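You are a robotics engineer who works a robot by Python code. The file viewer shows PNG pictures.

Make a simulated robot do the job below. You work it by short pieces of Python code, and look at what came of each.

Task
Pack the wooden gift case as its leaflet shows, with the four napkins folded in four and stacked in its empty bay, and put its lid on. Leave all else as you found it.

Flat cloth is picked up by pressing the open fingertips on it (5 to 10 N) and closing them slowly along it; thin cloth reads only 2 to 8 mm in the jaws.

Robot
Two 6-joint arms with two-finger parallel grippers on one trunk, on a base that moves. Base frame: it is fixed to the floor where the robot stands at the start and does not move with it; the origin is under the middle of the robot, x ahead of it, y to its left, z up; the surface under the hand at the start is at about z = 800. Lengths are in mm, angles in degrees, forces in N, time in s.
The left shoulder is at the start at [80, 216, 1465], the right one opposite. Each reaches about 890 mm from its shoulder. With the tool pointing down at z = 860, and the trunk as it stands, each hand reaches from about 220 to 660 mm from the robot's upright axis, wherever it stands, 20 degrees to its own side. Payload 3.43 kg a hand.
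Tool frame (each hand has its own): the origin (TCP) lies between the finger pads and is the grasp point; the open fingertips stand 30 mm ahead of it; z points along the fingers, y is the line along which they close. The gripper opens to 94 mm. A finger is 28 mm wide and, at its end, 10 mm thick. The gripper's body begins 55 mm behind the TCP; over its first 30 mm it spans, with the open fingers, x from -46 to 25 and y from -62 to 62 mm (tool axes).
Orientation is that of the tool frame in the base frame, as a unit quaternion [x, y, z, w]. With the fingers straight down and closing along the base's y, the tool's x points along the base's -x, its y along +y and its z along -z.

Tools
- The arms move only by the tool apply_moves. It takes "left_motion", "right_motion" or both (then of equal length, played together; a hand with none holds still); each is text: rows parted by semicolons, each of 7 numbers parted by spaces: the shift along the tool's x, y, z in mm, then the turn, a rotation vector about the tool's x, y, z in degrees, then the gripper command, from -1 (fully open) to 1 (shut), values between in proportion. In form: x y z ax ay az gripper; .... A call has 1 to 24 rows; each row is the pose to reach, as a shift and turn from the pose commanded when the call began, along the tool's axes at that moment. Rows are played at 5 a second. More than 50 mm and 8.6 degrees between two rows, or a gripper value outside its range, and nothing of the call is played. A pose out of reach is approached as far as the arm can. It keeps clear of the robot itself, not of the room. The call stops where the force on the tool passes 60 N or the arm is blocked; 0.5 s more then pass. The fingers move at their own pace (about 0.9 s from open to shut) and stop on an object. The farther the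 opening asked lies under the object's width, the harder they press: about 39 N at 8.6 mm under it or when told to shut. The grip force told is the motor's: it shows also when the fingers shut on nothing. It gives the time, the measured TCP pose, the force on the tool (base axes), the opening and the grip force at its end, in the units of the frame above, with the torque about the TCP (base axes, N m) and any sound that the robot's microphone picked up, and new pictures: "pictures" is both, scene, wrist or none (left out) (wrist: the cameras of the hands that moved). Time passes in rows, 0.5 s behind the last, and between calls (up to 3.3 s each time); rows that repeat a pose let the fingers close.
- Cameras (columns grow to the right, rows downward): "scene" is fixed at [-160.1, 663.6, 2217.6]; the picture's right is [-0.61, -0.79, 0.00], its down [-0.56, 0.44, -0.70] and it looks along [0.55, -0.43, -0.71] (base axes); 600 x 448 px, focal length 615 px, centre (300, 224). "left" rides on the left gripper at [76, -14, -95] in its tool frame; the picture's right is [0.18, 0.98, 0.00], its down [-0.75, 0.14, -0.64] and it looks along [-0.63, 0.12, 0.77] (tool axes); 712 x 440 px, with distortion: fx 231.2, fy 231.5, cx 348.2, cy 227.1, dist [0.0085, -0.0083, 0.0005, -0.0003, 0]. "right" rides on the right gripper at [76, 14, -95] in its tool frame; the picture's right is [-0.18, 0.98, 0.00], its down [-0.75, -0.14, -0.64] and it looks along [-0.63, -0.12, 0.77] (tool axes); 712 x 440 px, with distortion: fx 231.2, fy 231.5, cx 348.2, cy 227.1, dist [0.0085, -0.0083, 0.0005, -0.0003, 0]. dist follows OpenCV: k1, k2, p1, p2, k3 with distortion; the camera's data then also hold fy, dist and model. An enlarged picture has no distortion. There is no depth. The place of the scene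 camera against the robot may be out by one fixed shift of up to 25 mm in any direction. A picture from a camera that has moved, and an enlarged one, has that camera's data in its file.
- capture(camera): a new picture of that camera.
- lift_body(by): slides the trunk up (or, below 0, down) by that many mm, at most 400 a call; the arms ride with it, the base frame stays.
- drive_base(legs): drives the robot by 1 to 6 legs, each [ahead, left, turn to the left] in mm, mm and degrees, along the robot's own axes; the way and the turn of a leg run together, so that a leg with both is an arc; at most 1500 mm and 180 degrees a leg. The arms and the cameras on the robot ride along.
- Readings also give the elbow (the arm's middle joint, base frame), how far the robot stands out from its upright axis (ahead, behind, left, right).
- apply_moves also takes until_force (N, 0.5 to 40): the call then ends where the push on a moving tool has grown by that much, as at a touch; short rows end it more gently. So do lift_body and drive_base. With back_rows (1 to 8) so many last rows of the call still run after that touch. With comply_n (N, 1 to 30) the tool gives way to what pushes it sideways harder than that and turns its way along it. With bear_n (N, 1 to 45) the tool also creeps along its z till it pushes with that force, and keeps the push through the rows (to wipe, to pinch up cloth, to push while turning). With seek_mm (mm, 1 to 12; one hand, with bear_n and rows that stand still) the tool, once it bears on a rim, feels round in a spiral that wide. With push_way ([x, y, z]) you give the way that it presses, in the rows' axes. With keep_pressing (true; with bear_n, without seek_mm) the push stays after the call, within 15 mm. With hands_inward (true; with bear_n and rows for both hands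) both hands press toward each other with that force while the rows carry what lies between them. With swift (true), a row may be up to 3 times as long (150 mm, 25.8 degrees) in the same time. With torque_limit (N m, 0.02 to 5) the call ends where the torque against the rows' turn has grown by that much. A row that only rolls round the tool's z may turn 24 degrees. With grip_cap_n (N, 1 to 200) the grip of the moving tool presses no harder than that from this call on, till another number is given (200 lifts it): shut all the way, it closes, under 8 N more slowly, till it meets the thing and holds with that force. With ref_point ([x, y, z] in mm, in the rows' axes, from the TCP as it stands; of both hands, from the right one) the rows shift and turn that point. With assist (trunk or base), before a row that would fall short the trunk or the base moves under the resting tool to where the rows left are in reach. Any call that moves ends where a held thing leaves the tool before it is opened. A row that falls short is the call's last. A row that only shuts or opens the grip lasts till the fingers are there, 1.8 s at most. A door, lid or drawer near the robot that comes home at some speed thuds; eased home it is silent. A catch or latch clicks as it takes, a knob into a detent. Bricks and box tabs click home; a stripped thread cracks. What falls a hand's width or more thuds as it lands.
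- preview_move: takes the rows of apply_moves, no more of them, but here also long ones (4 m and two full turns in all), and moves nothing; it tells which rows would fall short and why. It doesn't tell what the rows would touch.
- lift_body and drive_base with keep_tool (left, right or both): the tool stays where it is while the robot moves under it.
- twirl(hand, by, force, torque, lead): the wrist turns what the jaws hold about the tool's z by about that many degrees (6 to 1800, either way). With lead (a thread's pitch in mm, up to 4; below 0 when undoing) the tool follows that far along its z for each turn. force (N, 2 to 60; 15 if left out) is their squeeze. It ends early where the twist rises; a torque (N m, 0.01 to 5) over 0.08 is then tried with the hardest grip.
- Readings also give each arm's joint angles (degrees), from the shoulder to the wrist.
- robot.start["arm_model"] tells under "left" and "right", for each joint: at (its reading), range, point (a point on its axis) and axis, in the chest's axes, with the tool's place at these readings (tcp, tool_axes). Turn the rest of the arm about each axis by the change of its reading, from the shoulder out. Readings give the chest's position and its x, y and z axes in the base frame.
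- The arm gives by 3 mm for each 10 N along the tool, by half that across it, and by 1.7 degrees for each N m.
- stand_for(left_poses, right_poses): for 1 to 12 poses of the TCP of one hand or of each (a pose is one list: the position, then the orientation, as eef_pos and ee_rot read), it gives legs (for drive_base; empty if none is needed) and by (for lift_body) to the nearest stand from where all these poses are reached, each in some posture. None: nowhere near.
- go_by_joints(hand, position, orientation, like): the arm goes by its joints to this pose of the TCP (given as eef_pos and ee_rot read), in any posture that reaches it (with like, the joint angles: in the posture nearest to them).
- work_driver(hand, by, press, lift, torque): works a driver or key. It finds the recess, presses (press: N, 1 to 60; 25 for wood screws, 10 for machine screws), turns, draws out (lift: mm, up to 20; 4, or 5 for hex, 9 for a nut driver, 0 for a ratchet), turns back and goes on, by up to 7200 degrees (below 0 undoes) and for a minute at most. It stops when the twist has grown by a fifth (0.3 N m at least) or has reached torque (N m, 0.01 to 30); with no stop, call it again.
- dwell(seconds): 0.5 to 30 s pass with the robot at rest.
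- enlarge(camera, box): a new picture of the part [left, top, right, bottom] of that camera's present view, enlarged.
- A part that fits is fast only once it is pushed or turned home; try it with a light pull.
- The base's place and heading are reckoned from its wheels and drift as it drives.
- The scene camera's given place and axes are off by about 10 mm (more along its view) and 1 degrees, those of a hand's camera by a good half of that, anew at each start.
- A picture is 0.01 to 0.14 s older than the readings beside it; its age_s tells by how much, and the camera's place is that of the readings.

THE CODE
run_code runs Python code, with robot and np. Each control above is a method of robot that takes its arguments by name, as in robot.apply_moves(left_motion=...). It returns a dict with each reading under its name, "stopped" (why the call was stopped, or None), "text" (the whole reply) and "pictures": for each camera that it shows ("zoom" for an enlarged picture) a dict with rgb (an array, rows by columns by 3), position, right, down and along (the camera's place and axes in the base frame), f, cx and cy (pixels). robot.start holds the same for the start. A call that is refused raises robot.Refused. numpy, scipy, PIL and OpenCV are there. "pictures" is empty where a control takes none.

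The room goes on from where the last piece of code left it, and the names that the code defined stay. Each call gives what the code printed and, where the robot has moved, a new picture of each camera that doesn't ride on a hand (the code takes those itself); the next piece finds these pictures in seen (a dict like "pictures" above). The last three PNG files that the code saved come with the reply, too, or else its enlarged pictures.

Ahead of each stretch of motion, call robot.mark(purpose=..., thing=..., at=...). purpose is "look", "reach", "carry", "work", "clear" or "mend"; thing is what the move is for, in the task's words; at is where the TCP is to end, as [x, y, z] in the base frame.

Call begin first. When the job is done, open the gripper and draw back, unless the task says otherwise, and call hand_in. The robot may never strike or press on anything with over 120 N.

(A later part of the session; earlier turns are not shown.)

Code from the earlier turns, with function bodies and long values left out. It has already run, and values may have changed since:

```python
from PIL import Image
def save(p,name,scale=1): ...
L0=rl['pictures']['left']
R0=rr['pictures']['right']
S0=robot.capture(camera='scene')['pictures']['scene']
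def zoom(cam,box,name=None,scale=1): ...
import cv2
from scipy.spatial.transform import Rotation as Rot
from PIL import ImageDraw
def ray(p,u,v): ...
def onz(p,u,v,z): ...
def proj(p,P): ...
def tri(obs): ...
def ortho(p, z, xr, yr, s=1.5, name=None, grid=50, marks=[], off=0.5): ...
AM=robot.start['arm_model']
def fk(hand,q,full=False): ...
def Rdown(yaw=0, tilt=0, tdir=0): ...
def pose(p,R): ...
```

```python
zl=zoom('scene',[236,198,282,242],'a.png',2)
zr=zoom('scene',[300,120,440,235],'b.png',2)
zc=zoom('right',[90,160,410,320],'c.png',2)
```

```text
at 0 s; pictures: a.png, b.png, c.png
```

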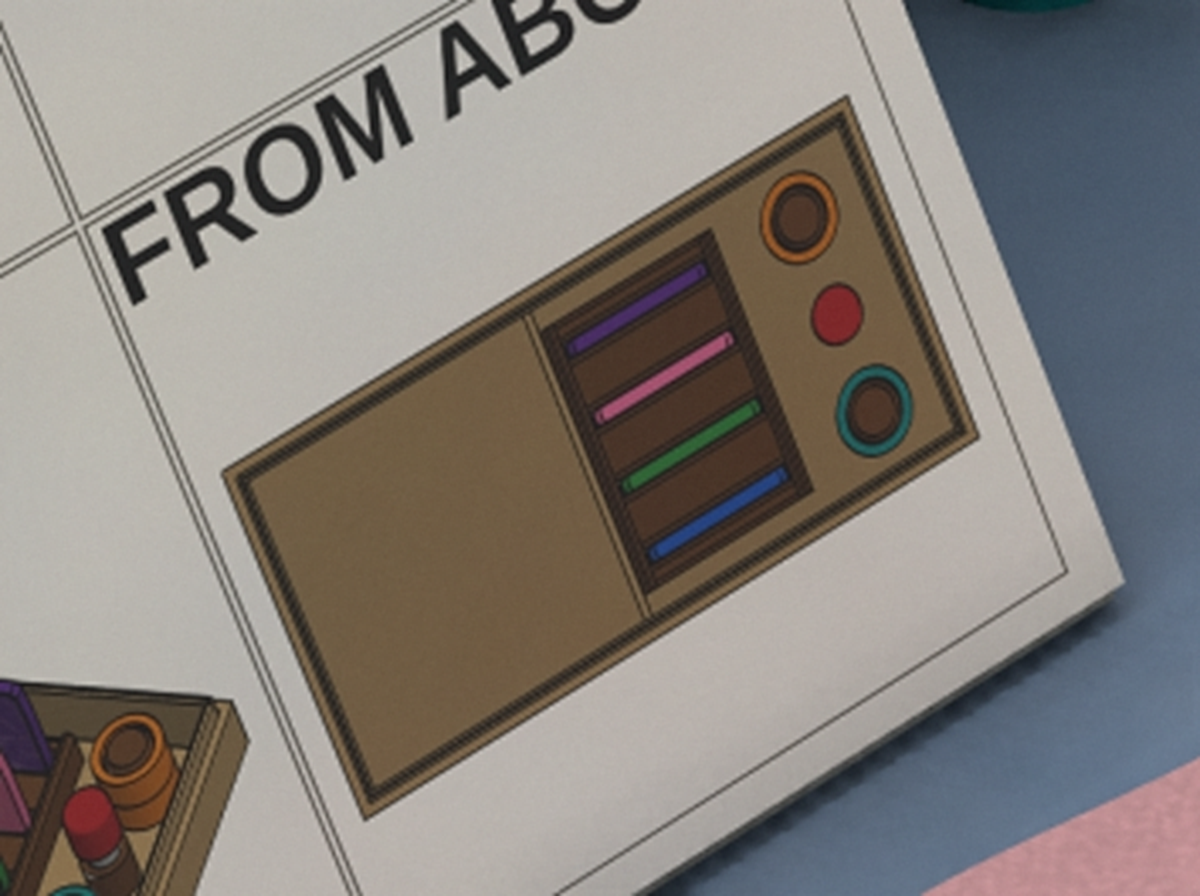

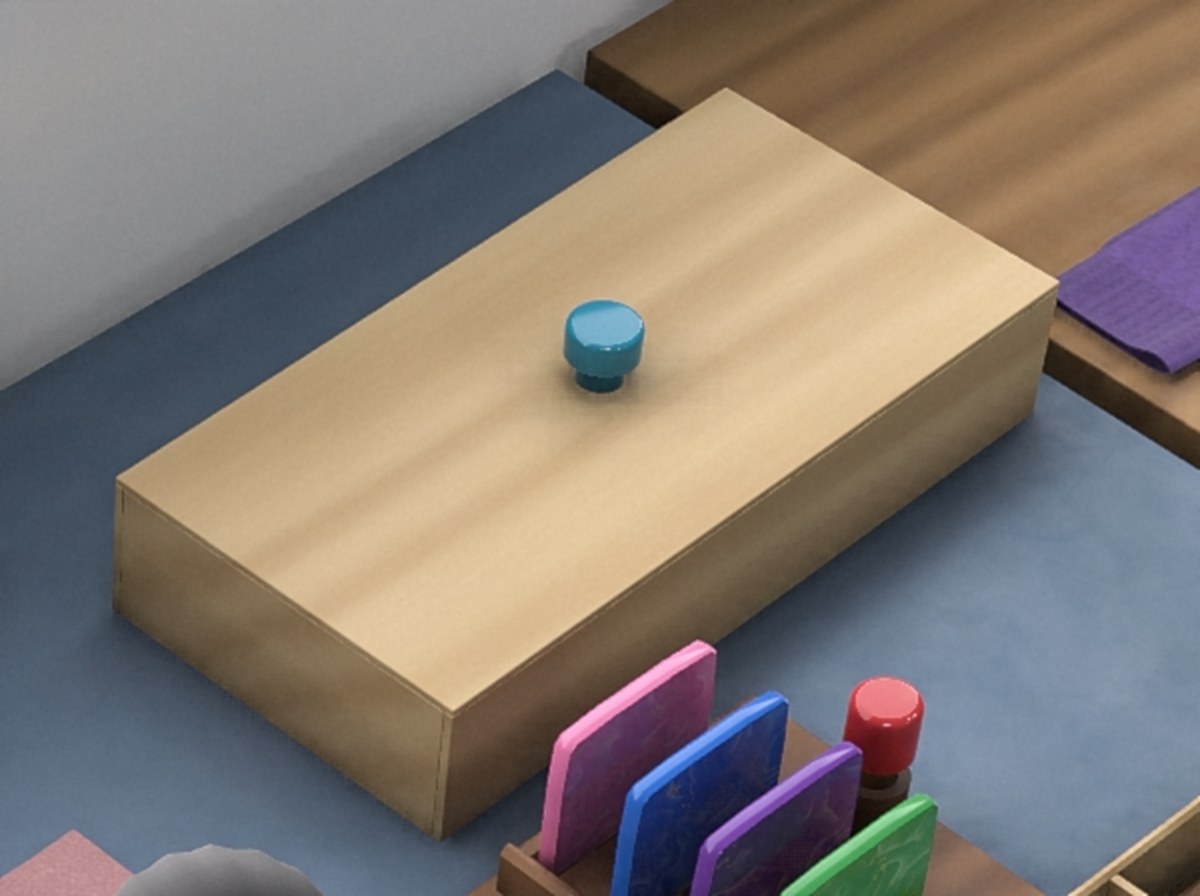

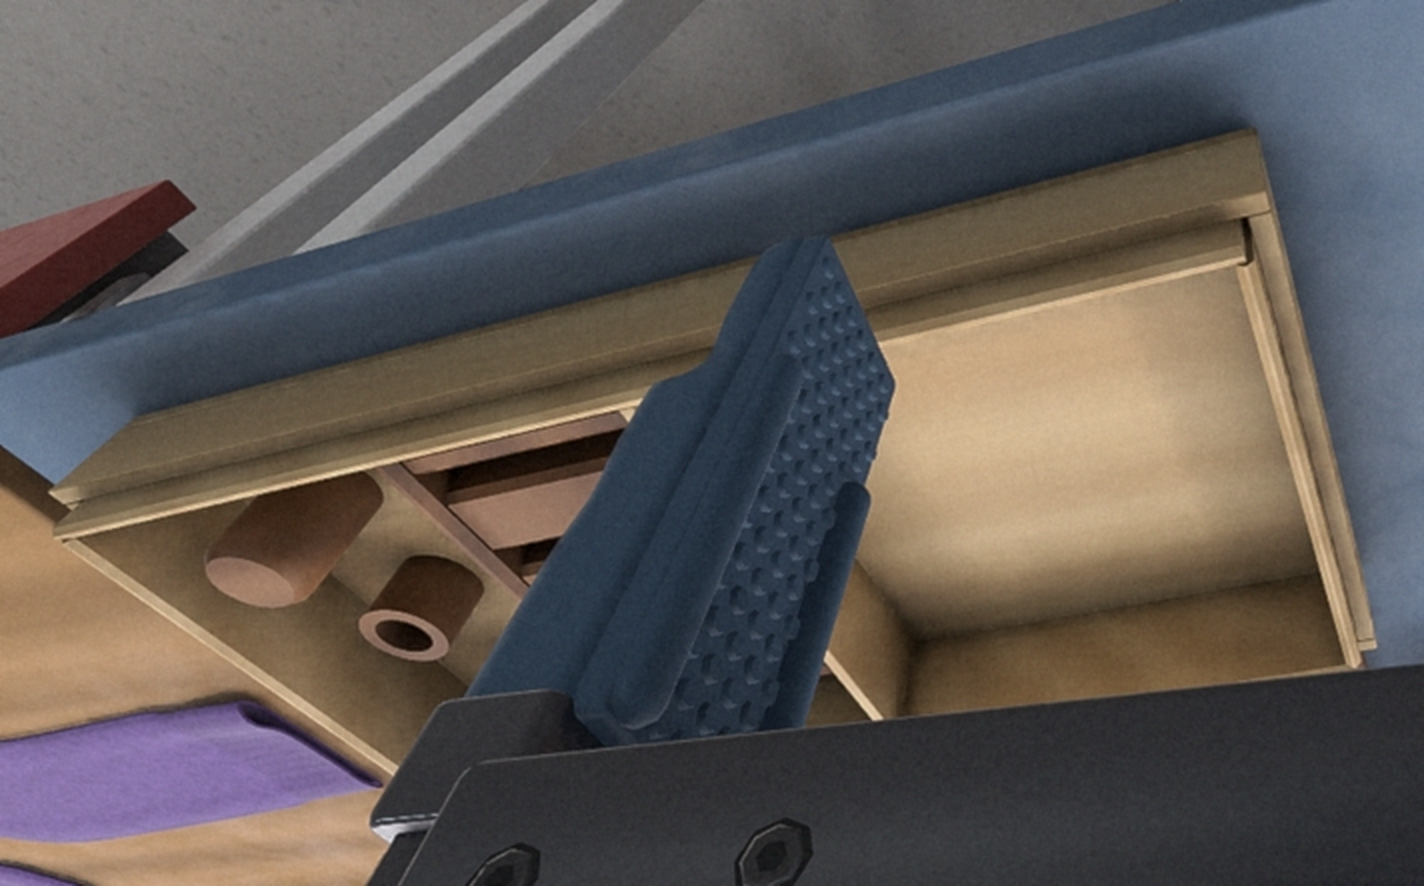

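```python
def height_on(p,ub,vb,ut,vt,z0=800):
    B=onz(p,ub,vb,z0);o,d=ray(p,ut,vt)
    t=((B[:2]-o[:2])@d[:2])/(d[:2]@d[:2]);return B,o+d*t
print(height_on(zr,441/2,840/2,452/2,714/2));print(height_on(zr,113/2,610/2,116/2,480/2));print(height_on(zr,1034/2,412/2,1060/2,282/2))
c=[onz(zr,u/2,v/2,872) for u,v in [(452,714),(116,480),(726,87),(1060,282)]];print(np.array(c),[np.linalg.norm(c[i]-c[(i+1)%4]) for i in range(4)],np.mean(c,0))
print('knob',[onz(zr,604/2,322/2,z) for z in (895,900,905,910)], onz(zr,598/2,378/2,872))
print(onz(zr,564/2,335/2,900)-onz(zr,645/2,335/2,900))
W,H=384,192
src=np.float32([(222,473),(849,95),(980,437),(365,820)])/2-0.5
M=cv2.getPerspectiveTransform(src,np.float32([(0,0),(W,0),(W,H),(0,H)])*3.5+20)
im=cv2.warpPerspective(zl['rgb'],M,(int(W*3.5+40),int(H*3.5+40)),flags=cv2.INTER_CUBIC);Image.fromarray(im).save('a.png')
print(height_on(zc,1254/2,129/2,1269/2,200/2));print(height_on(zc,135/2,418/2,50/2,491/2))
```

```text
(array([ 831. , -310.4,  800. ]), array([ 830.8, -310.6,  872.6]))
(array([1023.1, -290. ,  800. ]), array([1022.7, -290.4,  875. ]))
(array([ 869.9, -700. ,  800. ]), array([ 869.5, -700.3,  875.4]))
[[ 831.2 -311.   872. ]
 [1025.3 -292.5  872. ]
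 [1066.5 -685.7  872. ]
 [ 872.1 -703.7  872. ]] [np.float64(194.92365170989638), np.float64(395.29734084148504), np.float64(195.18213324191518), np.float64(394.8737540016196)] [ 948.8 -498.2  872. ]
knob [array([ 956.2, -505.7,  895. ]), array([ 952. , -501.2,  900. ]), array([ 947.8, -496.8,  905. ]), array([ 943.5, -492.4,  910. ])] [ 949.2 -498.3  872. ]
[21.3 27.3  0. ]
(array([ 427.1, -315.6,  800. ]), array([ 427.1, -315. ,  838.9]))
(array([ 462.7, -703.2,  800. ]), array([ 462.4, -703.4,  834.8]))
at 0 s; pictures: a.png
```

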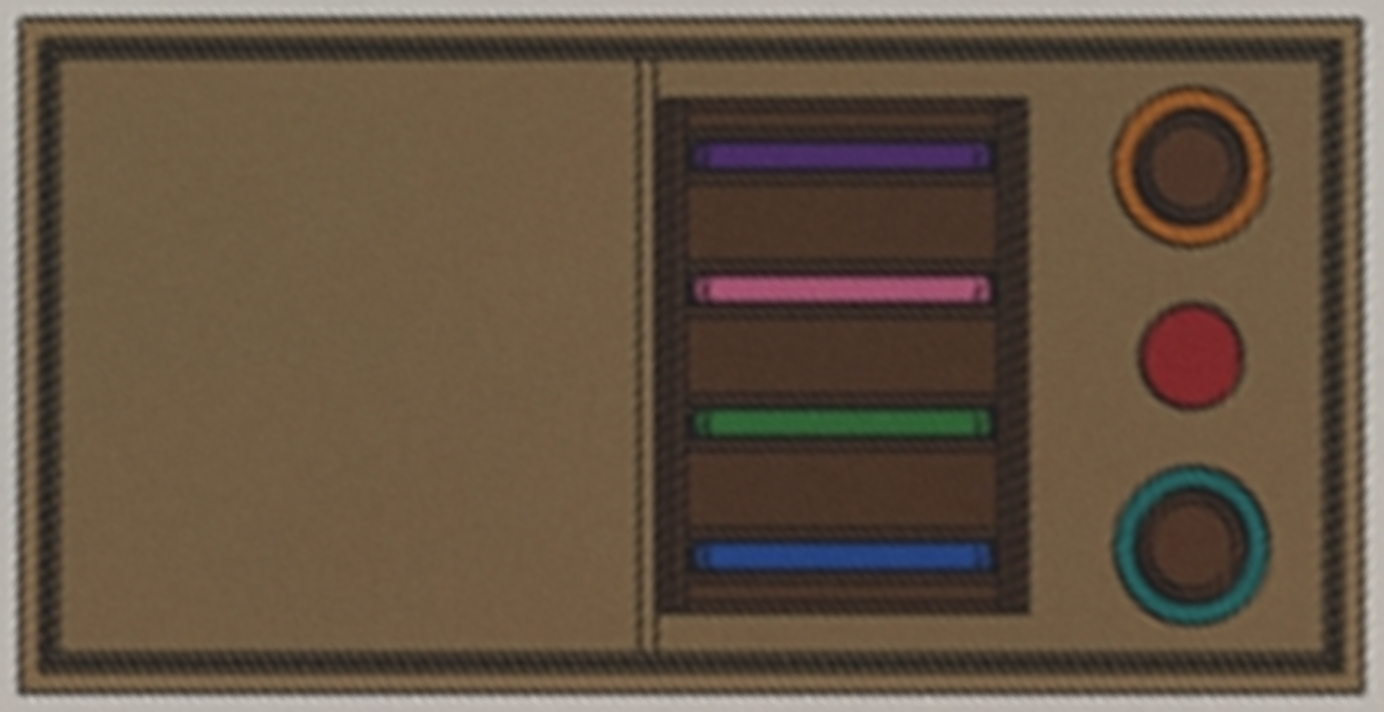

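```python
L1,L2=364.4,319.7
def ik(hand,p,R,base):
    # base=(x,y,heading,chest z); returns joints (J1,J2,J4,J5,J6,J7), margin
    bx,by,h,cz=base
    Rb=Rot.from_euler('z',-h,degrees=True)
    pc=Rb.apply(np.array(p,float)-[bx,by,cz]);Rc=(Rb*R).as_matrix()
    w=pc-205*Rc[:,2];s=np.array([79.7,215.7 if hand=='left' else -215.6,0]);v=w-s
    az=np.degrees(np.arctan2(v[1],v[0]));r=np.hypot(v[0],v[1]);d=np.linalg.norm(v)
    if d>L1+L2-0.01: return None,(L1+L2-d)/3
    a=np.degrees(np.arctan2(r,-v[2]))-np.degrees(np.arccos((L1**2+d*d-L2**2)/(2*L1*d)))
    bend=180-np.degrees(np.arccos((L1**2+L2**2-d*d)/(2*L1*L2)))
    J2=a-5.85;J4=bend+12.45
    F=(Rot.from_euler('z',az,degrees=True)*Rot.from_euler('y',-(J2+J4),degrees=True)).as_matrix()
    Q=F.T@Rc@np.diag([-1,1,-1.])   # = Rz(a5) Ry(-J6) Rz(a7)
    e=Rot.from_matrix(Q).as_euler('ZYZ',degrees=True)
    a5,J6,a7=e[0],-e[1],e[2]
    sg=1 if hand=='left' else -1
    q=np.array([sg*az,J2,J4,a5,J6,sg*a7])
    m=min(107-abs(az),J2+66,124-J2,147-J4,164-abs(a5),115-abs(J6),172-abs(a7),(L1+L2-d)/3)
    return q,m
print(ik('left',[515.1,62.8,1030.8],Rdown(0),(0,0,0,1465)),ik('right',[372.9,-334.1,966.7],Rdown(0),(0,0,0,1465)))
TH=5.4
ex=np.array([np.cos(np.radians(TH)),np.sin(np.radians(TH)),0]);ey=np.array([-ex[1],ex[0],0])
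P0=[]
for xy in [(795,-372),(680,-383),(505,-548),(618,-538)]:
    for z in (890,985): P0.append(([*xy,z],Rdown(90+TH)))
P1=[([683,-243,840],Rdown(TH)),([688,-678,840],Rdown(TH)),([610,-637,860],Rdown(TH)),([610,-637,940],Rdown(TH)),([683,-243,950],Rdown(TH)),([735,-455,890],Rdown(TH)),([556,-642,950],Rdown(TH))]
res=[]
for bx in range(60,226,20):
  for by in range(-400,-149,25):
    for h in (0,5,15,30):
      for cz in range(1300,1500,20):
        m=min(ik('right',p,R,(bx,by,h,cz))[1] for p,R in P0+P1);res.append((round(m,1),bx,by,h,cz))
res.sort(reverse=True);print(res[:15]);print([r for r in res if r[3]<=5][:10])
```

```text
(array([ -19.3,   19.8,   94.9,   -0. , -114.7,   19.3]), np.float64(0.2934993649168689)) (array([  22. ,   -5.1,  114.6,    0. , -109.4,  -22. ]), np.float64(5.555401095973778))
[(np.float64(5.7), 180, -250, 0, 1480), (np.float64(5.6), 180, -400, 30, 1480), (np.float64(5.6), 160, -250, 5, 1480), (np.float64(5.5), 220, -350, 15, 1480), (np.float64(5.5), 220, -375, 15, 1480), (np.float64(5.5), 200, -200, 0, 1480), (np.float64(5.5), 180, -200, 5, 1480), (np.float64(5.5), 160, -200, 15, 1480), (np.float64(5.5), 140, -250, 15, 1480), (np.float64(5.5), 100, -275, 30, 1480), (np.float64(5.4), 220, -325, 15, 1480), (np.float64(5.4), 220, -400, 15, 1480), (np.float64(5.4), 200, -175, 5, 1480), (np.float64(5.4), 200, -225, 0, 1480), (np.float64(5.4), 180, -175, 15, 1480)]
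[(np.float64(5.7), 180, -250, 0, 1480), (np.float64(5.6), 160, -250, 5, 1480), (np.float64(5.5), 200, -200, 0, 1480), (np.float64(5.5), 180, -200, 5, 1480), (np.float64(5.4), 200, -175, 5, 1480), (np.float64(5.4), 200, -225, 0, 1480), (np.float64(5.4), 180, -225, 5, 1480), (np.float64(5.4), 180, -225, 0, 1480), (np.float64(5.3), 220, -150, 5, 1480), (np.float64(5.3), 220, -150, 0, 1480)]
at 0 s; pictures: none, as the robot has not moved
```

```python
for p,R in P0+P1: print(p,ik('right',p,R,(185,-250,0,1465)))
zt1=zoom('scene',[100,190,220,310],'a.png',2)
zt2=zoom('scene',[220,125,340,240],'b.png',2)
zrack=zoom('scene',[345,190,435,270]); zcase=zoom('scene',[420,185,530,270]); zbay=zoom('scene',[340,225,460,305],'c.png',2)
```

```text
[795, -372, 890] (array([-10. ,  33.5,  47. ,   0. , -80.6, -85.4]), np.float64(10.246727786629512))
[795, -372, 985] (array([-10. ,  31.1,  68.4,   0. , -99.5, -85.4]), np.float64(15.513874655239661))
[680, -383, 890] (array([-11.2,  10.8,  82.1,   0. , -92.9, -84.2]), np.float64(22.14481738681863))
[680, -383, 985] (array([ -11.2,   12. ,   97.5,   -0. , -109.6,  -84.2]), np.float64(5.422684174384813))
[505, -548, 890] (array([  18.9,  -16.2,  110.7,    0. ,  -94.5, -114.3]), np.float64(20.466323093555644))
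[505, -548, 985] (array([  18.9,  -14.4,  126.5,    0. , -112.1, -114.3]), np.float64(2.912620786807466))
[618, -538, 890] (array([  11.6,    0.6,   94.6,    0. ,  -95.2, -107. ]), np.float64(19.819262788737717))
[618, -538, 985] (array([  11.6,    2.5,  109.7,   -0. , -112.1, -107. ]), np.float64(2.8728190029460308))
[683, -243, 840] (array([-28. ,  21.8,  57. ,  -0. , -78.9,  22.6]), np.float64(16.97103342061928))
[688, -678, 840] (array([ 26.6,  21.8,  57.1,   0. , -78.9, -32. ]), np.float64(17.031319124937642))
[610, -637, 860] (array([ 26.4,   5. ,  84. ,   0. , -89. , -31.8]), np.float64(25.969307537119803))
[610, -637, 940] (array([  26.4,    4.9,   98.5,    0. , -103.4,  -31.8]), np.float64(11.575978832929536))
[683, -243, 950] (array([ -28. ,   19.3,   80.9,    0. , -100.2,   22.6]), np.float64(14.830664548780021))
[735, -455, 890] (array([ -1.3,  19. ,  70.5,  -0. , -89.5,  -4.1]), np.float64(25.469289488837916))
[556, -642, 950] (array([  31.2,   -1.9,  108.1,    0. , -106.2,  -36.6]), np.float64(8.763535402507927))
at 0 s; pictures: a.png, b.png, c.png
```

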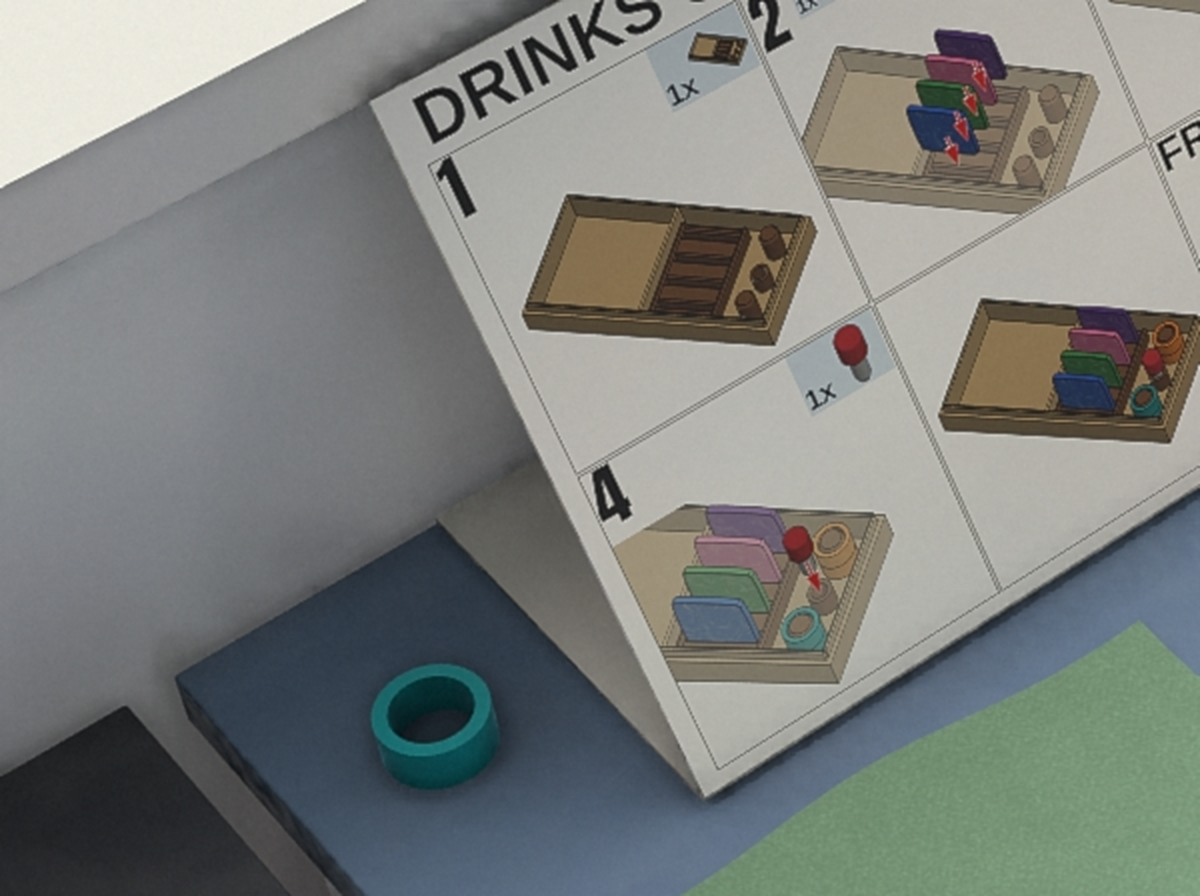

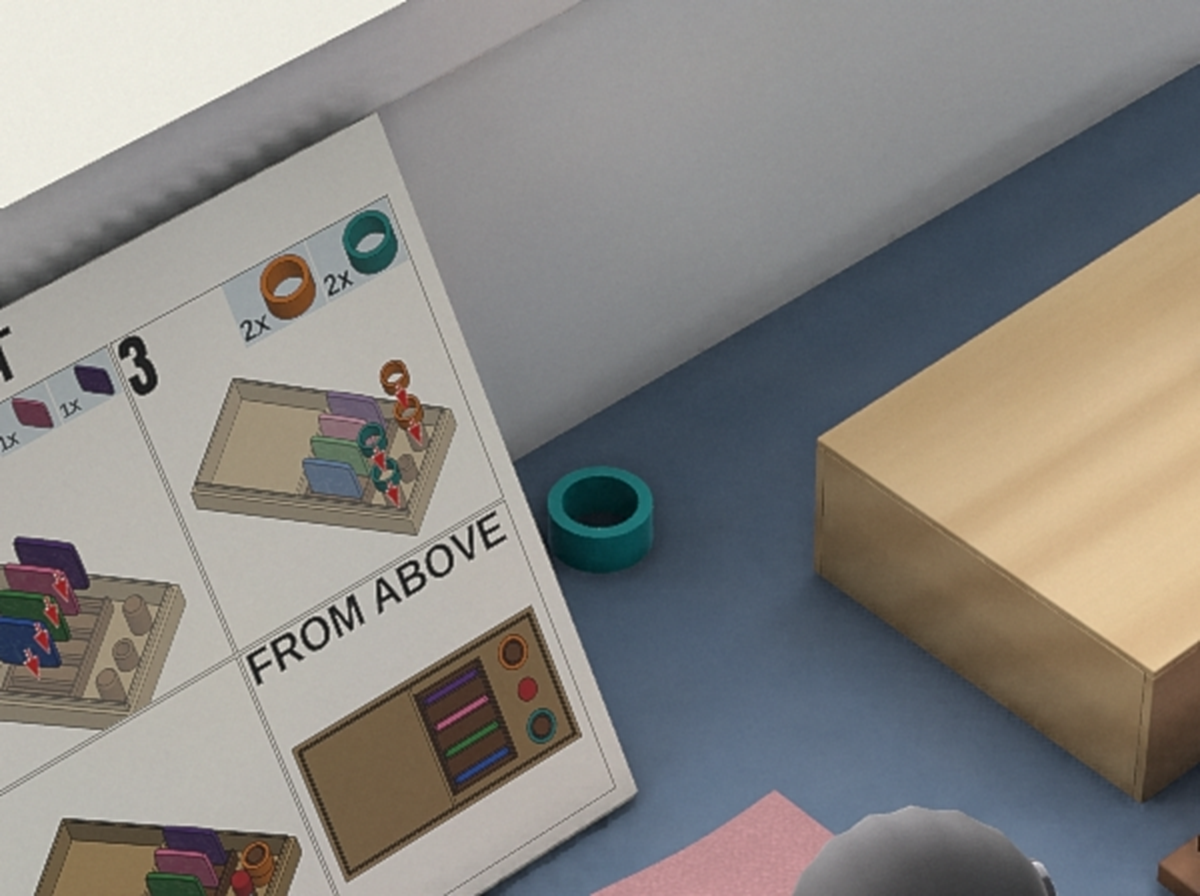

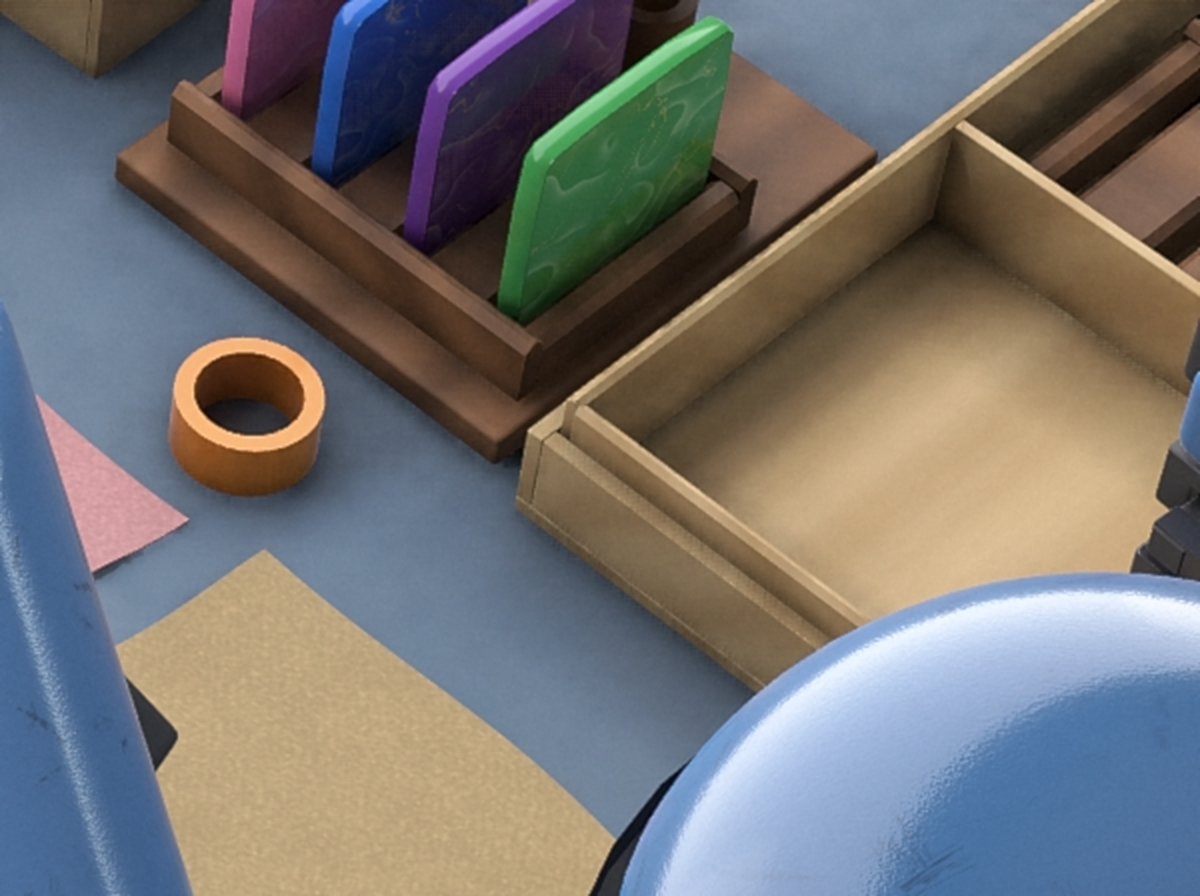

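```python
print('teal1',onz(zt1,433/2,709/2,824),'d',np.linalg.norm(onz(zt1,372/2,715/2,824)-onz(zt1,494/2,703/2,824)))
print('teal2',onz(zt2,601/2,502/2,824))
print('or1',onz(zbay,249/2,393/2,824),'or2',onz(zcase,465/2,135/2,824))
print('ring h',height_on(zbay,245/2,495/2,247/2,450/2))
LB1=onz(zt1,705/2,799/2,800);LB2=onz(zt1,438/2,522/2,800);RB1=onz(zt2,637/2,792/2,800);print('leaflet',LB1,LB2,RB1)
def onplane(p,u,v,P,n):
    o,d=ray(p,u,v);return o+d*((np.array(P)-o)@n)/(d@n)
n=RB1-LB1;n/=np.linalg.norm(n)
print('top',onplane(zt1,370/2,102/2,LB1,n),onplane(zt2,377/2,113/2,RB1,n))
print('table back',onz(zt1,176/2,680/2,800),onz(zt2,1200/2,65/2,800))
print('case corner',height_on(zbay,518/2,505/2,528/2,430/2))
print('rack',height_on(zbay,497/2,461/2,499/2,440/2), onz(zrack,170/2,535/2,800))
for nm,(a,b) in {'pink':((322,277),(527,145)),'blue':((428,352),(630,217)),'purple':((535,428),(738,290)),'green':((645,503),(845,365))}.items():
    print(nm,[(onz(zrack,a[0]/2,a[1]/2,z)+onz(zrack,b[0]/2,b[1]/2,z))/2 for z in (895,900)])
print(height_on(zrack,610/2,690/2,640/2,505/2,830))

state={}
def upd(r):
    for k in r:
        if k not in('pictures','text'): state[k]=r[k]
    return r
upd(robot.start)
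cmd={h:[np.array(robot.start[h+'_eef_pos'],float),Rot.from_quat(robot.start[h+'_ee_rot']),-1.0] for h in('left','right')}
def meas(h): return np.array(state[h+'_eef_pos'],float),Rot.from_quat(state[h+'_ee_rot'])
def gcmd(mm): return float(np.clip(1-2*mm/94.,-1,1))
def brief(r,hands=('left','right')):
    s=f"t={r.get('time_s')} stopped={r.get('stopped')} base={r.get('robot x, y, heading')} chest={np.array(r.get('chest position'))}"
    for h in hands:
        if h+'_eef_pos' in r:
            R=Rot.from_quat(r[h+'_ee_rot']).as_matrix()
            s+=f"\n {h}: p={np.array(r[h+'_eef_pos'])} yaw={np.degrees(np.arctan2(-R[0,1],R[1,1])):.1f} z={np.round(R[:,2],3).tolist()} F={np.array(r[h+'_force'])} M={r[h+'_moment']} open={r[h+'_opening']} grip={r[h+'_grasp_force']} q={np.array(r[h+'_joint angles'])}"
    known=('time_s','left_','right_','trunk travel','robot x','stands out','chest ')
    ex_=[l for l in r['text'].split('\n') if l.strip() and not l.startswith(known)]
    if ex_: s+='\n | '+' | '.join(ex_)
    print(s)
```

```text
teal1 [1017.3  342.8  824. ] d 46.612916822177894
teal2 [1094.  -228.3  824. ]
or1 [ 685.6 -242.5  824. ] or2 [ 689.4 -680.4  824. ]
ring h (array([ 670.5, -229.7,  800. ]), array([ 671.2, -229.1,  820.6]))
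leaflet [932.4 275.  800. ] [1124.8  289.8  800. ] [ 963.3 -149.1  800. ]
top [1077.7  285.6 1069.9] [1109.9 -138.4 1067. ]
table back [1113.5  410.9  800. ] [1190.1 -661.5  800. ]
case corner (array([ 617.1, -291.9,  800. ]), array([ 617.6, -291.5,  834.2]))
rack (array([ 633.6, -299. ,  800. ]), array([ 633.9, -298.7,  809.6])) [ 793.9 -286.5  800. ]
pink [array([ 779.4, -359.9,  895. ]), array([ 775.8, -356. ,  900. ])]
blue [array([ 740.5, -362.7,  895. ]), array([ 737.1, -358.8,  900. ])]
purple [array([ 701.7, -365.9,  895. ]), array([ 698.5, -362. ,  900. ])]
green [array([ 663.5, -369. ,  895. ]), array([ 660.3, -365.1,  900. ])]
(array([ 657.1, -322.2,  830. ]), array([ 656.9, -322.4,  902.7]))
at 0 s; pictures: none, as the robot has not moved
```

```python
from scipy.spatial.transform import Slerp
def dense(start,wps,blend=25,v=40,w=7.5):
    # returns sampler f(s in 0..1)->(p,R,g) and total cost in rows
    P=[np.array(start[0],float)]+[np.array(x[0],float) for x in wps]
    Rs=[start[1]];G=[start[2]];V=[]
    for x in wps:
        Rs.append(x[1] if len(x)>1 and x[1] is not None else Rs[-1]);G.append(x[2] if len(x)>2 and x[2] is not None else G[-1]);V.append(x[3] if len(x)>3 else v)
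    c=[max(np.linalg.norm(P[i+1]-P[i])/V[i],np.degrees((Rs[i].inv()*Rs[i+1]).magnitude())/w,1e-3) for i in range(len(wps))]
    T=np.r_[0,np.cumsum(c)];sl=Slerp(T,Rot.concatenate(Rs))
    def lin(t): return np.array([np.interp(t,T,[p[k] for p in P]) for k in range(3)])
    bl=[]
    for i in range(1,len(P)-1):
        la=np.linalg.norm(P[i]-P[i-1]);lb=np.linalg.norm(P[i+1]-P[i])
        bl.append((T[i]-c[i-1]*min(.5,blend/max(la,1e-6)),T[i]+c[i]*min(.5,blend/max(lb,1e-6)),i))
    def f(s):
        t=min(max(s,0),1)*T[-1];p=lin(t)
        for a,b,i in bl:
            if a<t<b:
                u=0.5*(t-a)/(T[i]-a) if t<T[i] else 0.5+0.5*(t-T[i])/(b-T[i])
                p=(1-u)**2*lin(a)+2*u*(1-u)*P[i]+u*u*lin(b)
        return p,sl(min(t,T[-1])),float(np.interp(t,T,G))
    return f,T[-1]
def ease(N):
    wts=np.ones(N)
    if N>=3: wts[0]=wts[-1]=0.5
    return np.cumsum(wts)/wts.sum()
def rows_txt(ref,poses):
    out=[]
    for p,R,g in poses:
        d=ref[1].inv().apply(np.array(p)-ref[0]);a=np.degrees((ref[1].inv()*R).as_rotvec())
        out.append(' '.join(f'{x:.2f}' for x in [*d,*a])+f' {g:.3f}')
    return '; '.join(out)
grip={'left':-1.0,'right':-1.0}
def curbase():
    b=state['robot x, y, heading'];c=state['chest position'];return (c[0],c[1],b[2],c[2])
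def plan(left=None,right=None,blend=25,v=40,w=7.5,hold=0,N=None):
    fs={}
    for h,wp in(('left',left),('right',right)):
        if wp: fs[h]=dense((*meas(h),grip[h]),wp,blend,v,w)
    if N is None:
        C=max(c for f,c in fs.values());N=max(1,int(np.ceil(C)))
        if N>=2:N+=1
    return {h:[f(s) for s in ease(N)]+[f(1)]*hold for h,(f,c) in fs.items()}
def margin(pl,base=None):
    return {h:round(float(min(ik(h,p,R,base or curbase())[1] for p,R,g in ps)),1) for h,ps in pl.items()}
def play(pl,quiet=False,**kw):
    n=len(next(iter(pl.values())));k=int(np.ceil(n/24));sz=int(np.ceil(n/k))
    for i in range(0,n,sz):
        args={h+'_motion':rows_txt(meas(h),ps[i:i+sz]) for h,ps in pl.items()}
        r=upd(robot.apply_moves(**args,**kw))
        for h,ps in pl.items(): grip[h]=ps[i:i+sz][-1][2]
        if r['stopped']: break
    if not quiet or r['stopped']: brief(r,list(pl))
    return r
def go(left=None,right=None,blend=25,v=40,w=7.5,hold=0,N=None,minm=0.5,**kw):
    pl=plan(left,right,blend,v,w,hold,N);m=margin(pl)
    if min(m.values())<minm: raise RuntimeError(f'IK margin {m}')
    return play(pl,**kw)
def mark(purpose,thing,at): robot.mark(purpose=purpose,thing=thing,at=[float(x) for x in at])
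PIC={}
def snap(cam,key,name=None,scale=2):
    p=robot.capture(camera=cam)['pictures'][cam]
    if cam!='scene': p['tcp']=meas(cam);p['hand']=cam
    PIC[key]=p
    if name: save(p,name,scale)
    return p
def zsnap(cam,box,key,name=None,scale=2):
    p=zoom(cam,box,name,scale)
    if cam!='scene': p['tcp']=meas(cam);p['hand']=cam
    PIC[key]=p;return p
for p,h in((L0,'left'),(R0,'right'),(zc,'right')): p['tcp']=meas(h);p['hand']=h
mark('reach','blue coaster',[558,-584,967])
r=upd(robot.drive_base(legs=[[188,-250,0]]));brief(r)
snap('right','R1','a.png');snap('left','L1','b.png');
```

```text
t=2.5 stopped=None base=[187.7, -254.5, -0.1] chest=[ 187.2 -250.7 1464.9]
 left: p=[ 702.6 -188.4 1031.3] yaw=0.1 z=[0.0, -0.002, -1.0] F=[-0.6  0.5 -1.9] M=[-0.11, -0.33, -0.06] open=94.1 grip=0.0 q=[ -19.3   19.8    0.    95.     0.  -114.9   19.4]
 right: p=[ 560.5 -585.7  967.4] yaw=-0.0 z=[0.002, -0.002, -1.0] F=[-0.4  0.8  0. ] M=[-0.03, -0.05, -0.16] open=94.1 grip=0.0 q=[  22.    -5.2    0.   114.6    0.  -109.4  -22. ]
at 2 s; pictures: scene, a.png, b.png
```

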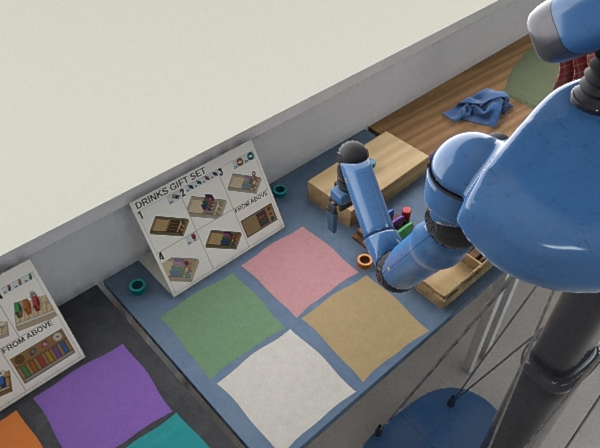

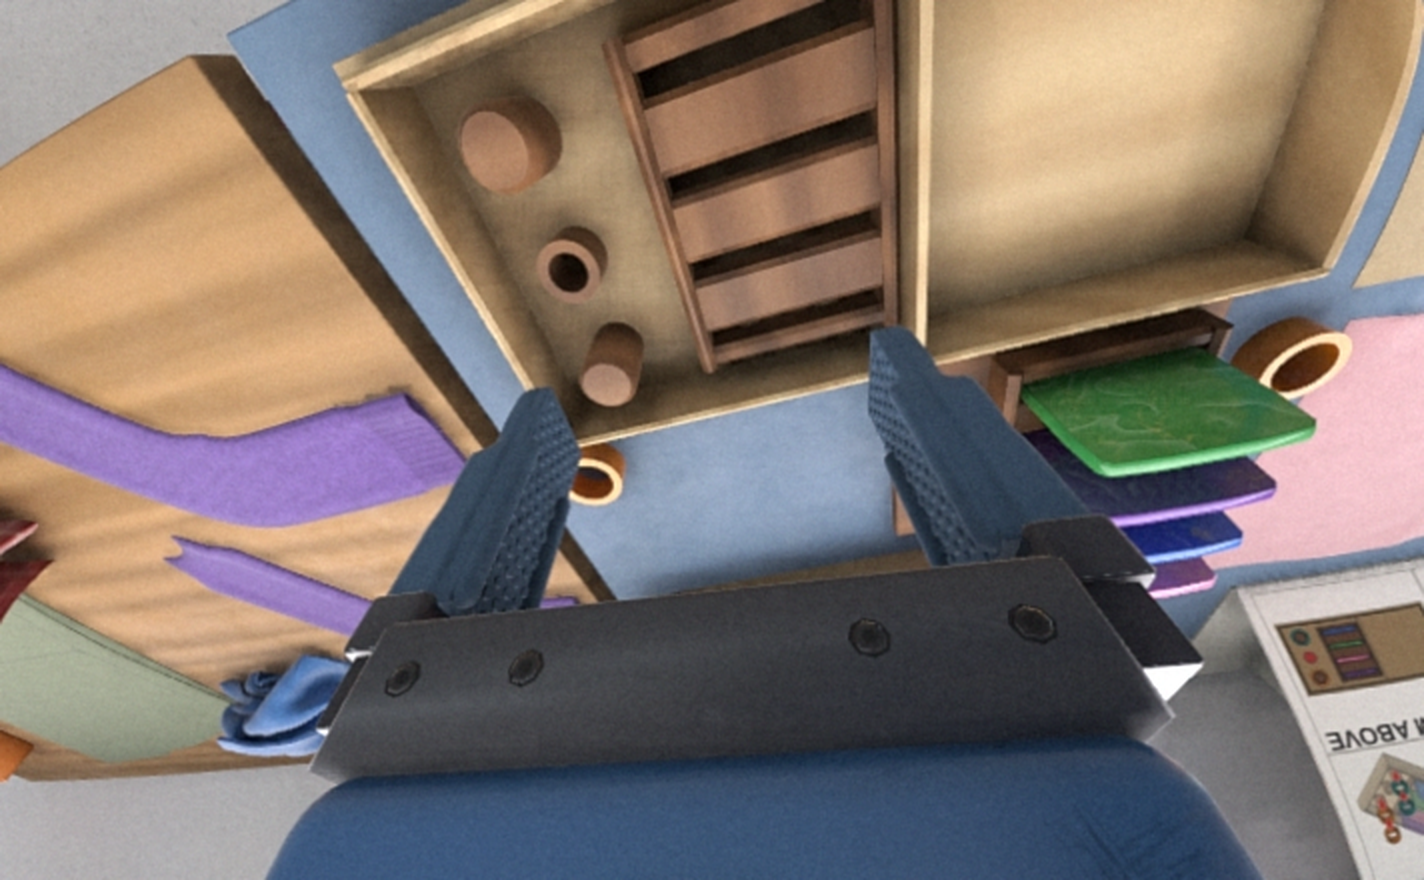

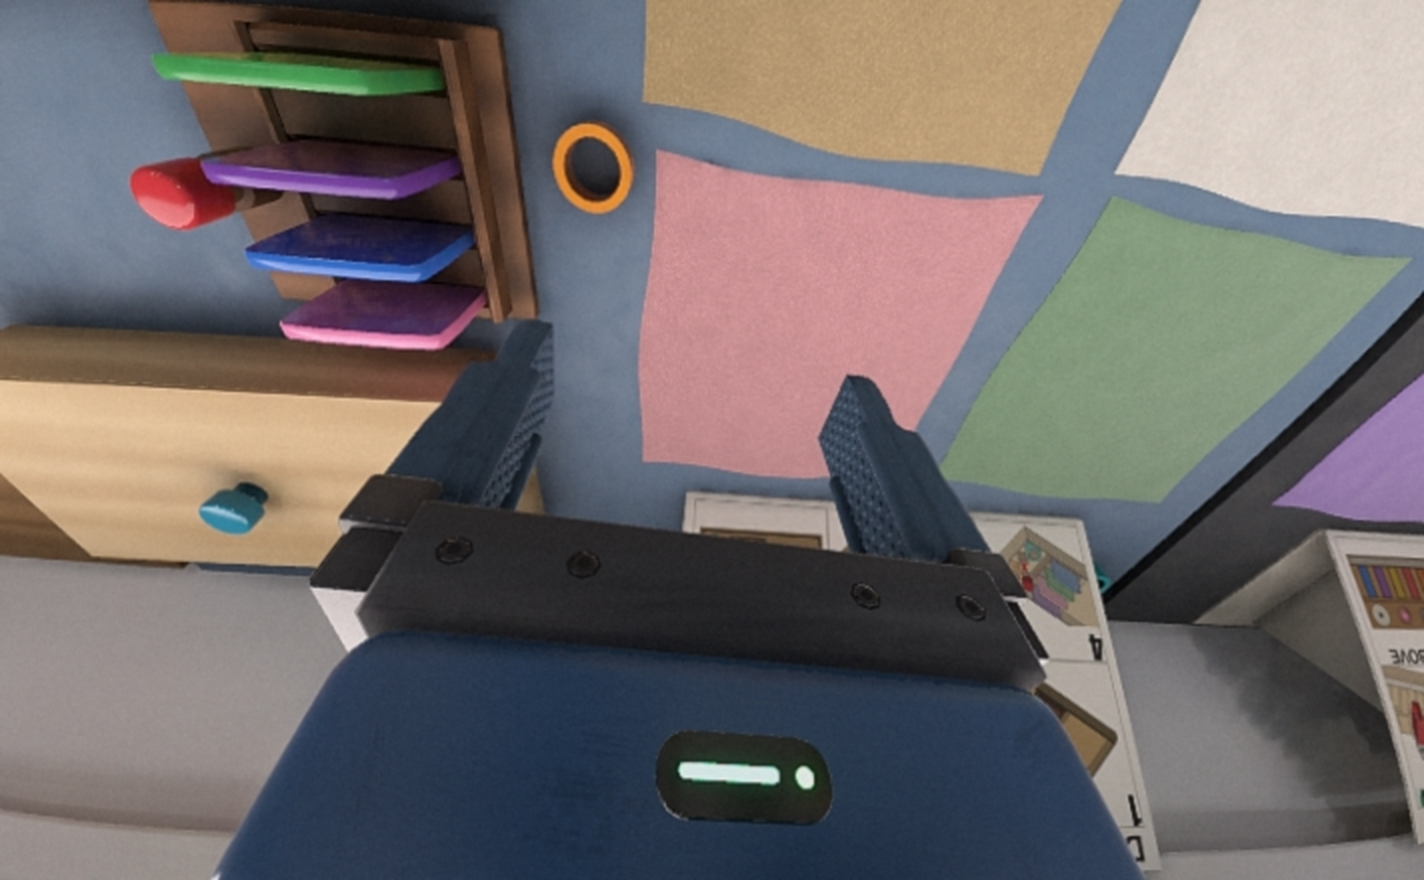

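```python
zsnap('right',[200,0,500,215],'R1a','a.png');zsnap('left',[50,0,340,185],'L1a','b.png');zsnap('right',[470,140,690,310],'R1b');
S1=snap('scene','S1');zsnap('scene',[350,260,600,448],'S1a','c.png');
zsnap('scene',[150,215,440,448],'S1n');
```

```text
at 2 s; pictures: a.png, b.png, c.png
```

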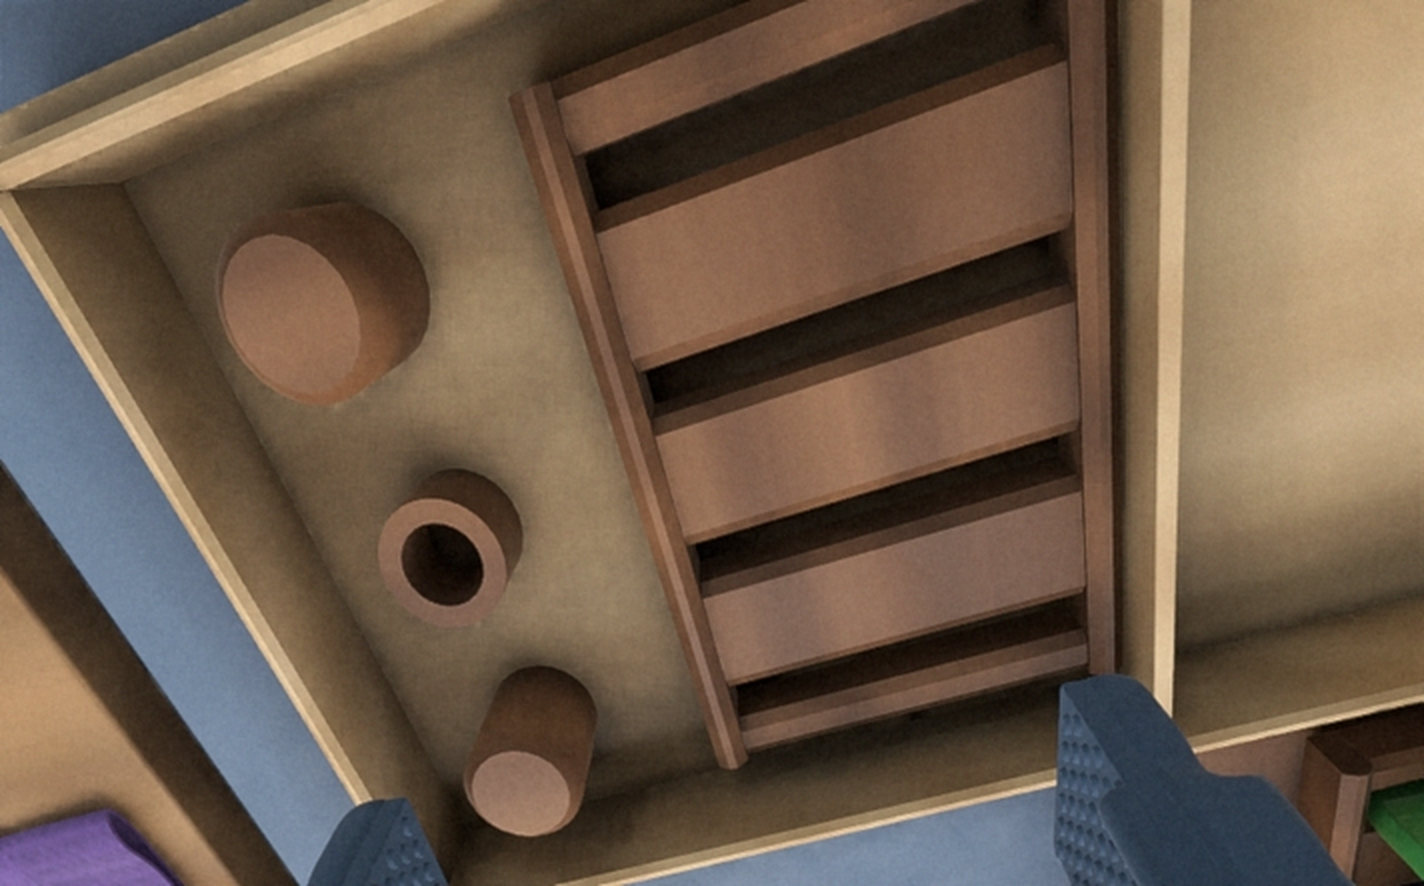

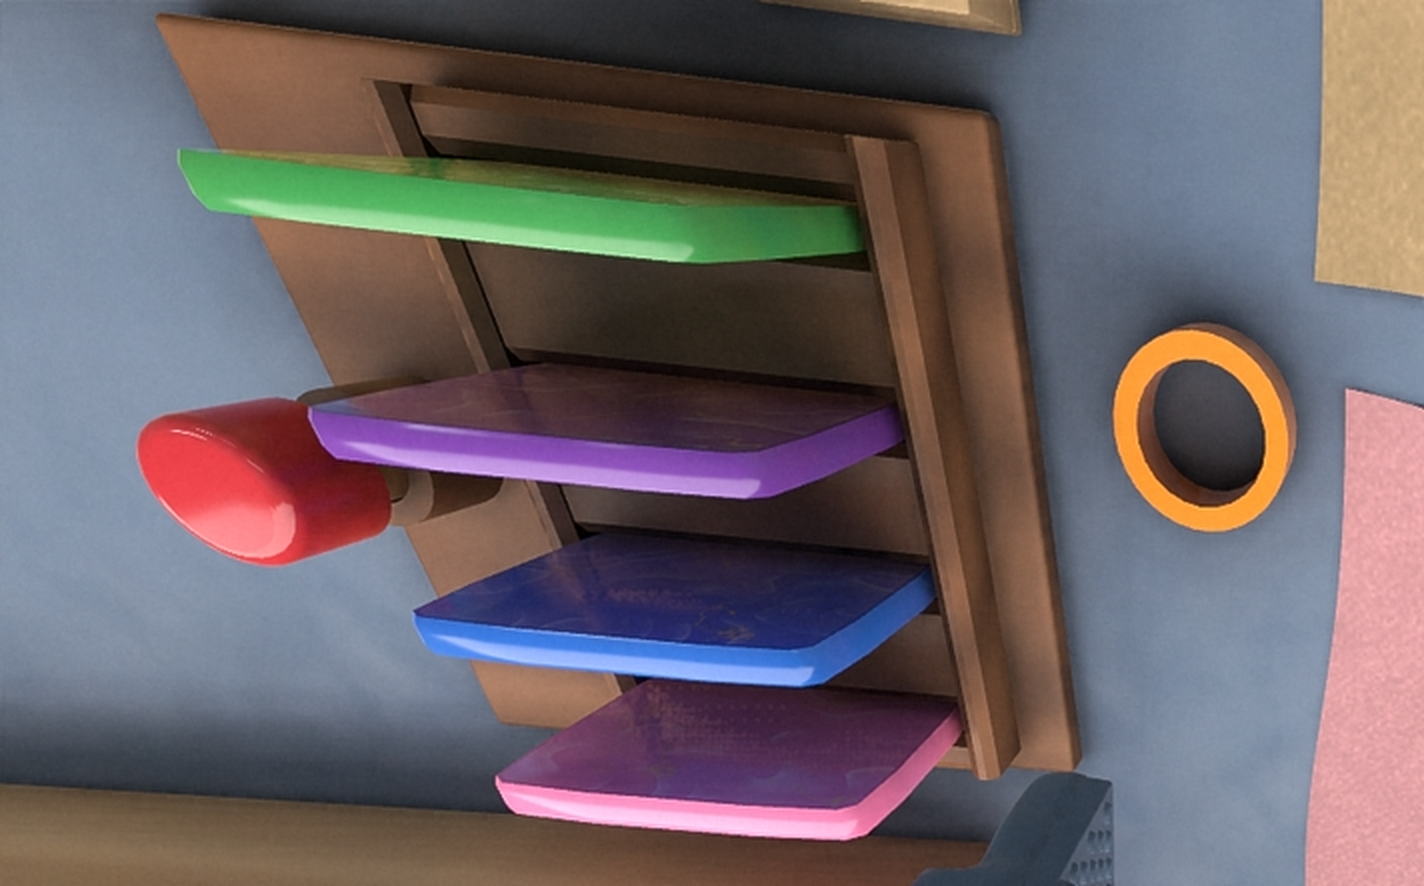

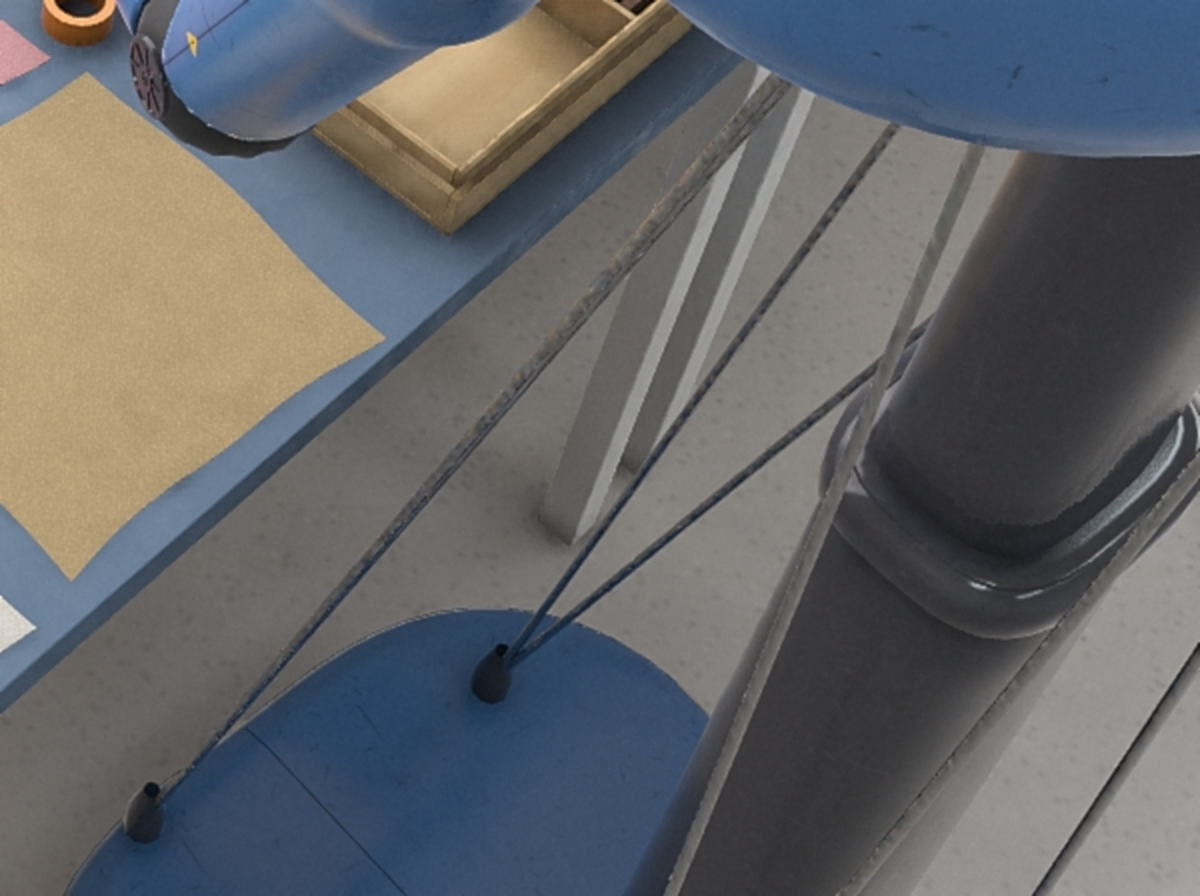

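```python
RC=Rdown(90+TH)
mark('reach','blue coaster',[737,-364,962])
r=go(right=[([737,-364,962],RC,gcmd(30))],left=[([680,70,1000],Rdown(0),-1)],minm=0)
snap('right','R2','a.png');zsnap('right',[190,0,530,260],'R2a','b.png');snap('left','L2','c.png');
```

```text
Traceback (most recent call last):
  File "code14", line 4, in <module>
    r=go(right=[([737,-364,962],RC,gcmd(30))],left=[([680,70,1000],Rdown(0),-1)],minm=0)
  File "code12", line 58, in go
    if min(m.values())<minm: raise RuntimeError(f'IK margin {m}')
                             ^^^^^^^^^^^^^^^^^^^^^^^^^^^^^^^^^^^^
RuntimeError: IK margin {'left': -0.1, 'right': 5.6}
at 2 s; pictures: none, as the robot has not moved
```

```python
r=go(right=[([737,-364,962],RC,gcmd(30))],left=[([690,70,985],Rdown(0),-1)],minm=-0.3)
snap('right','R2','a.png');zsnap('right',[190,0,530,260],'R2a','b.png');snap('left','L2','c.png');
```

```text
t=5.7 stopped=None base=[188.0, -254.7, -0.1] chest=[ 189.3 -253.  1464.9]
 left: p=[691.7  68.9 985.2] yaw=-0.0 z=[0.0, -0.002, -1.0] F=[-0.5  1.1 -0.5] M=[-0.11, -0.11, 0.12] open=94.1 grip=0.1 q=[  14.2   14.     0.    95.     0.1 -109.   -14.1]
 right: p=[ 738.1 -365.4  960.8] yaw=95.5 z=[-0.0, 0.003, -1.0] F=[-0.1 -0.4 -2.4] M=[-0.21, -0.15, 0.12] open=29.9 grip=0.1 q=[ -12.4   20.5    0.    81.1    0.1 -101.6  -83.1]
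 | left joints allow a turn about the tool's z of: [150.0, -180.0] | right joints allow a turn about the tool's z of: [250.0, -90.0]
at 6 s; pictures: scene, a.png, b.png, c.png
```

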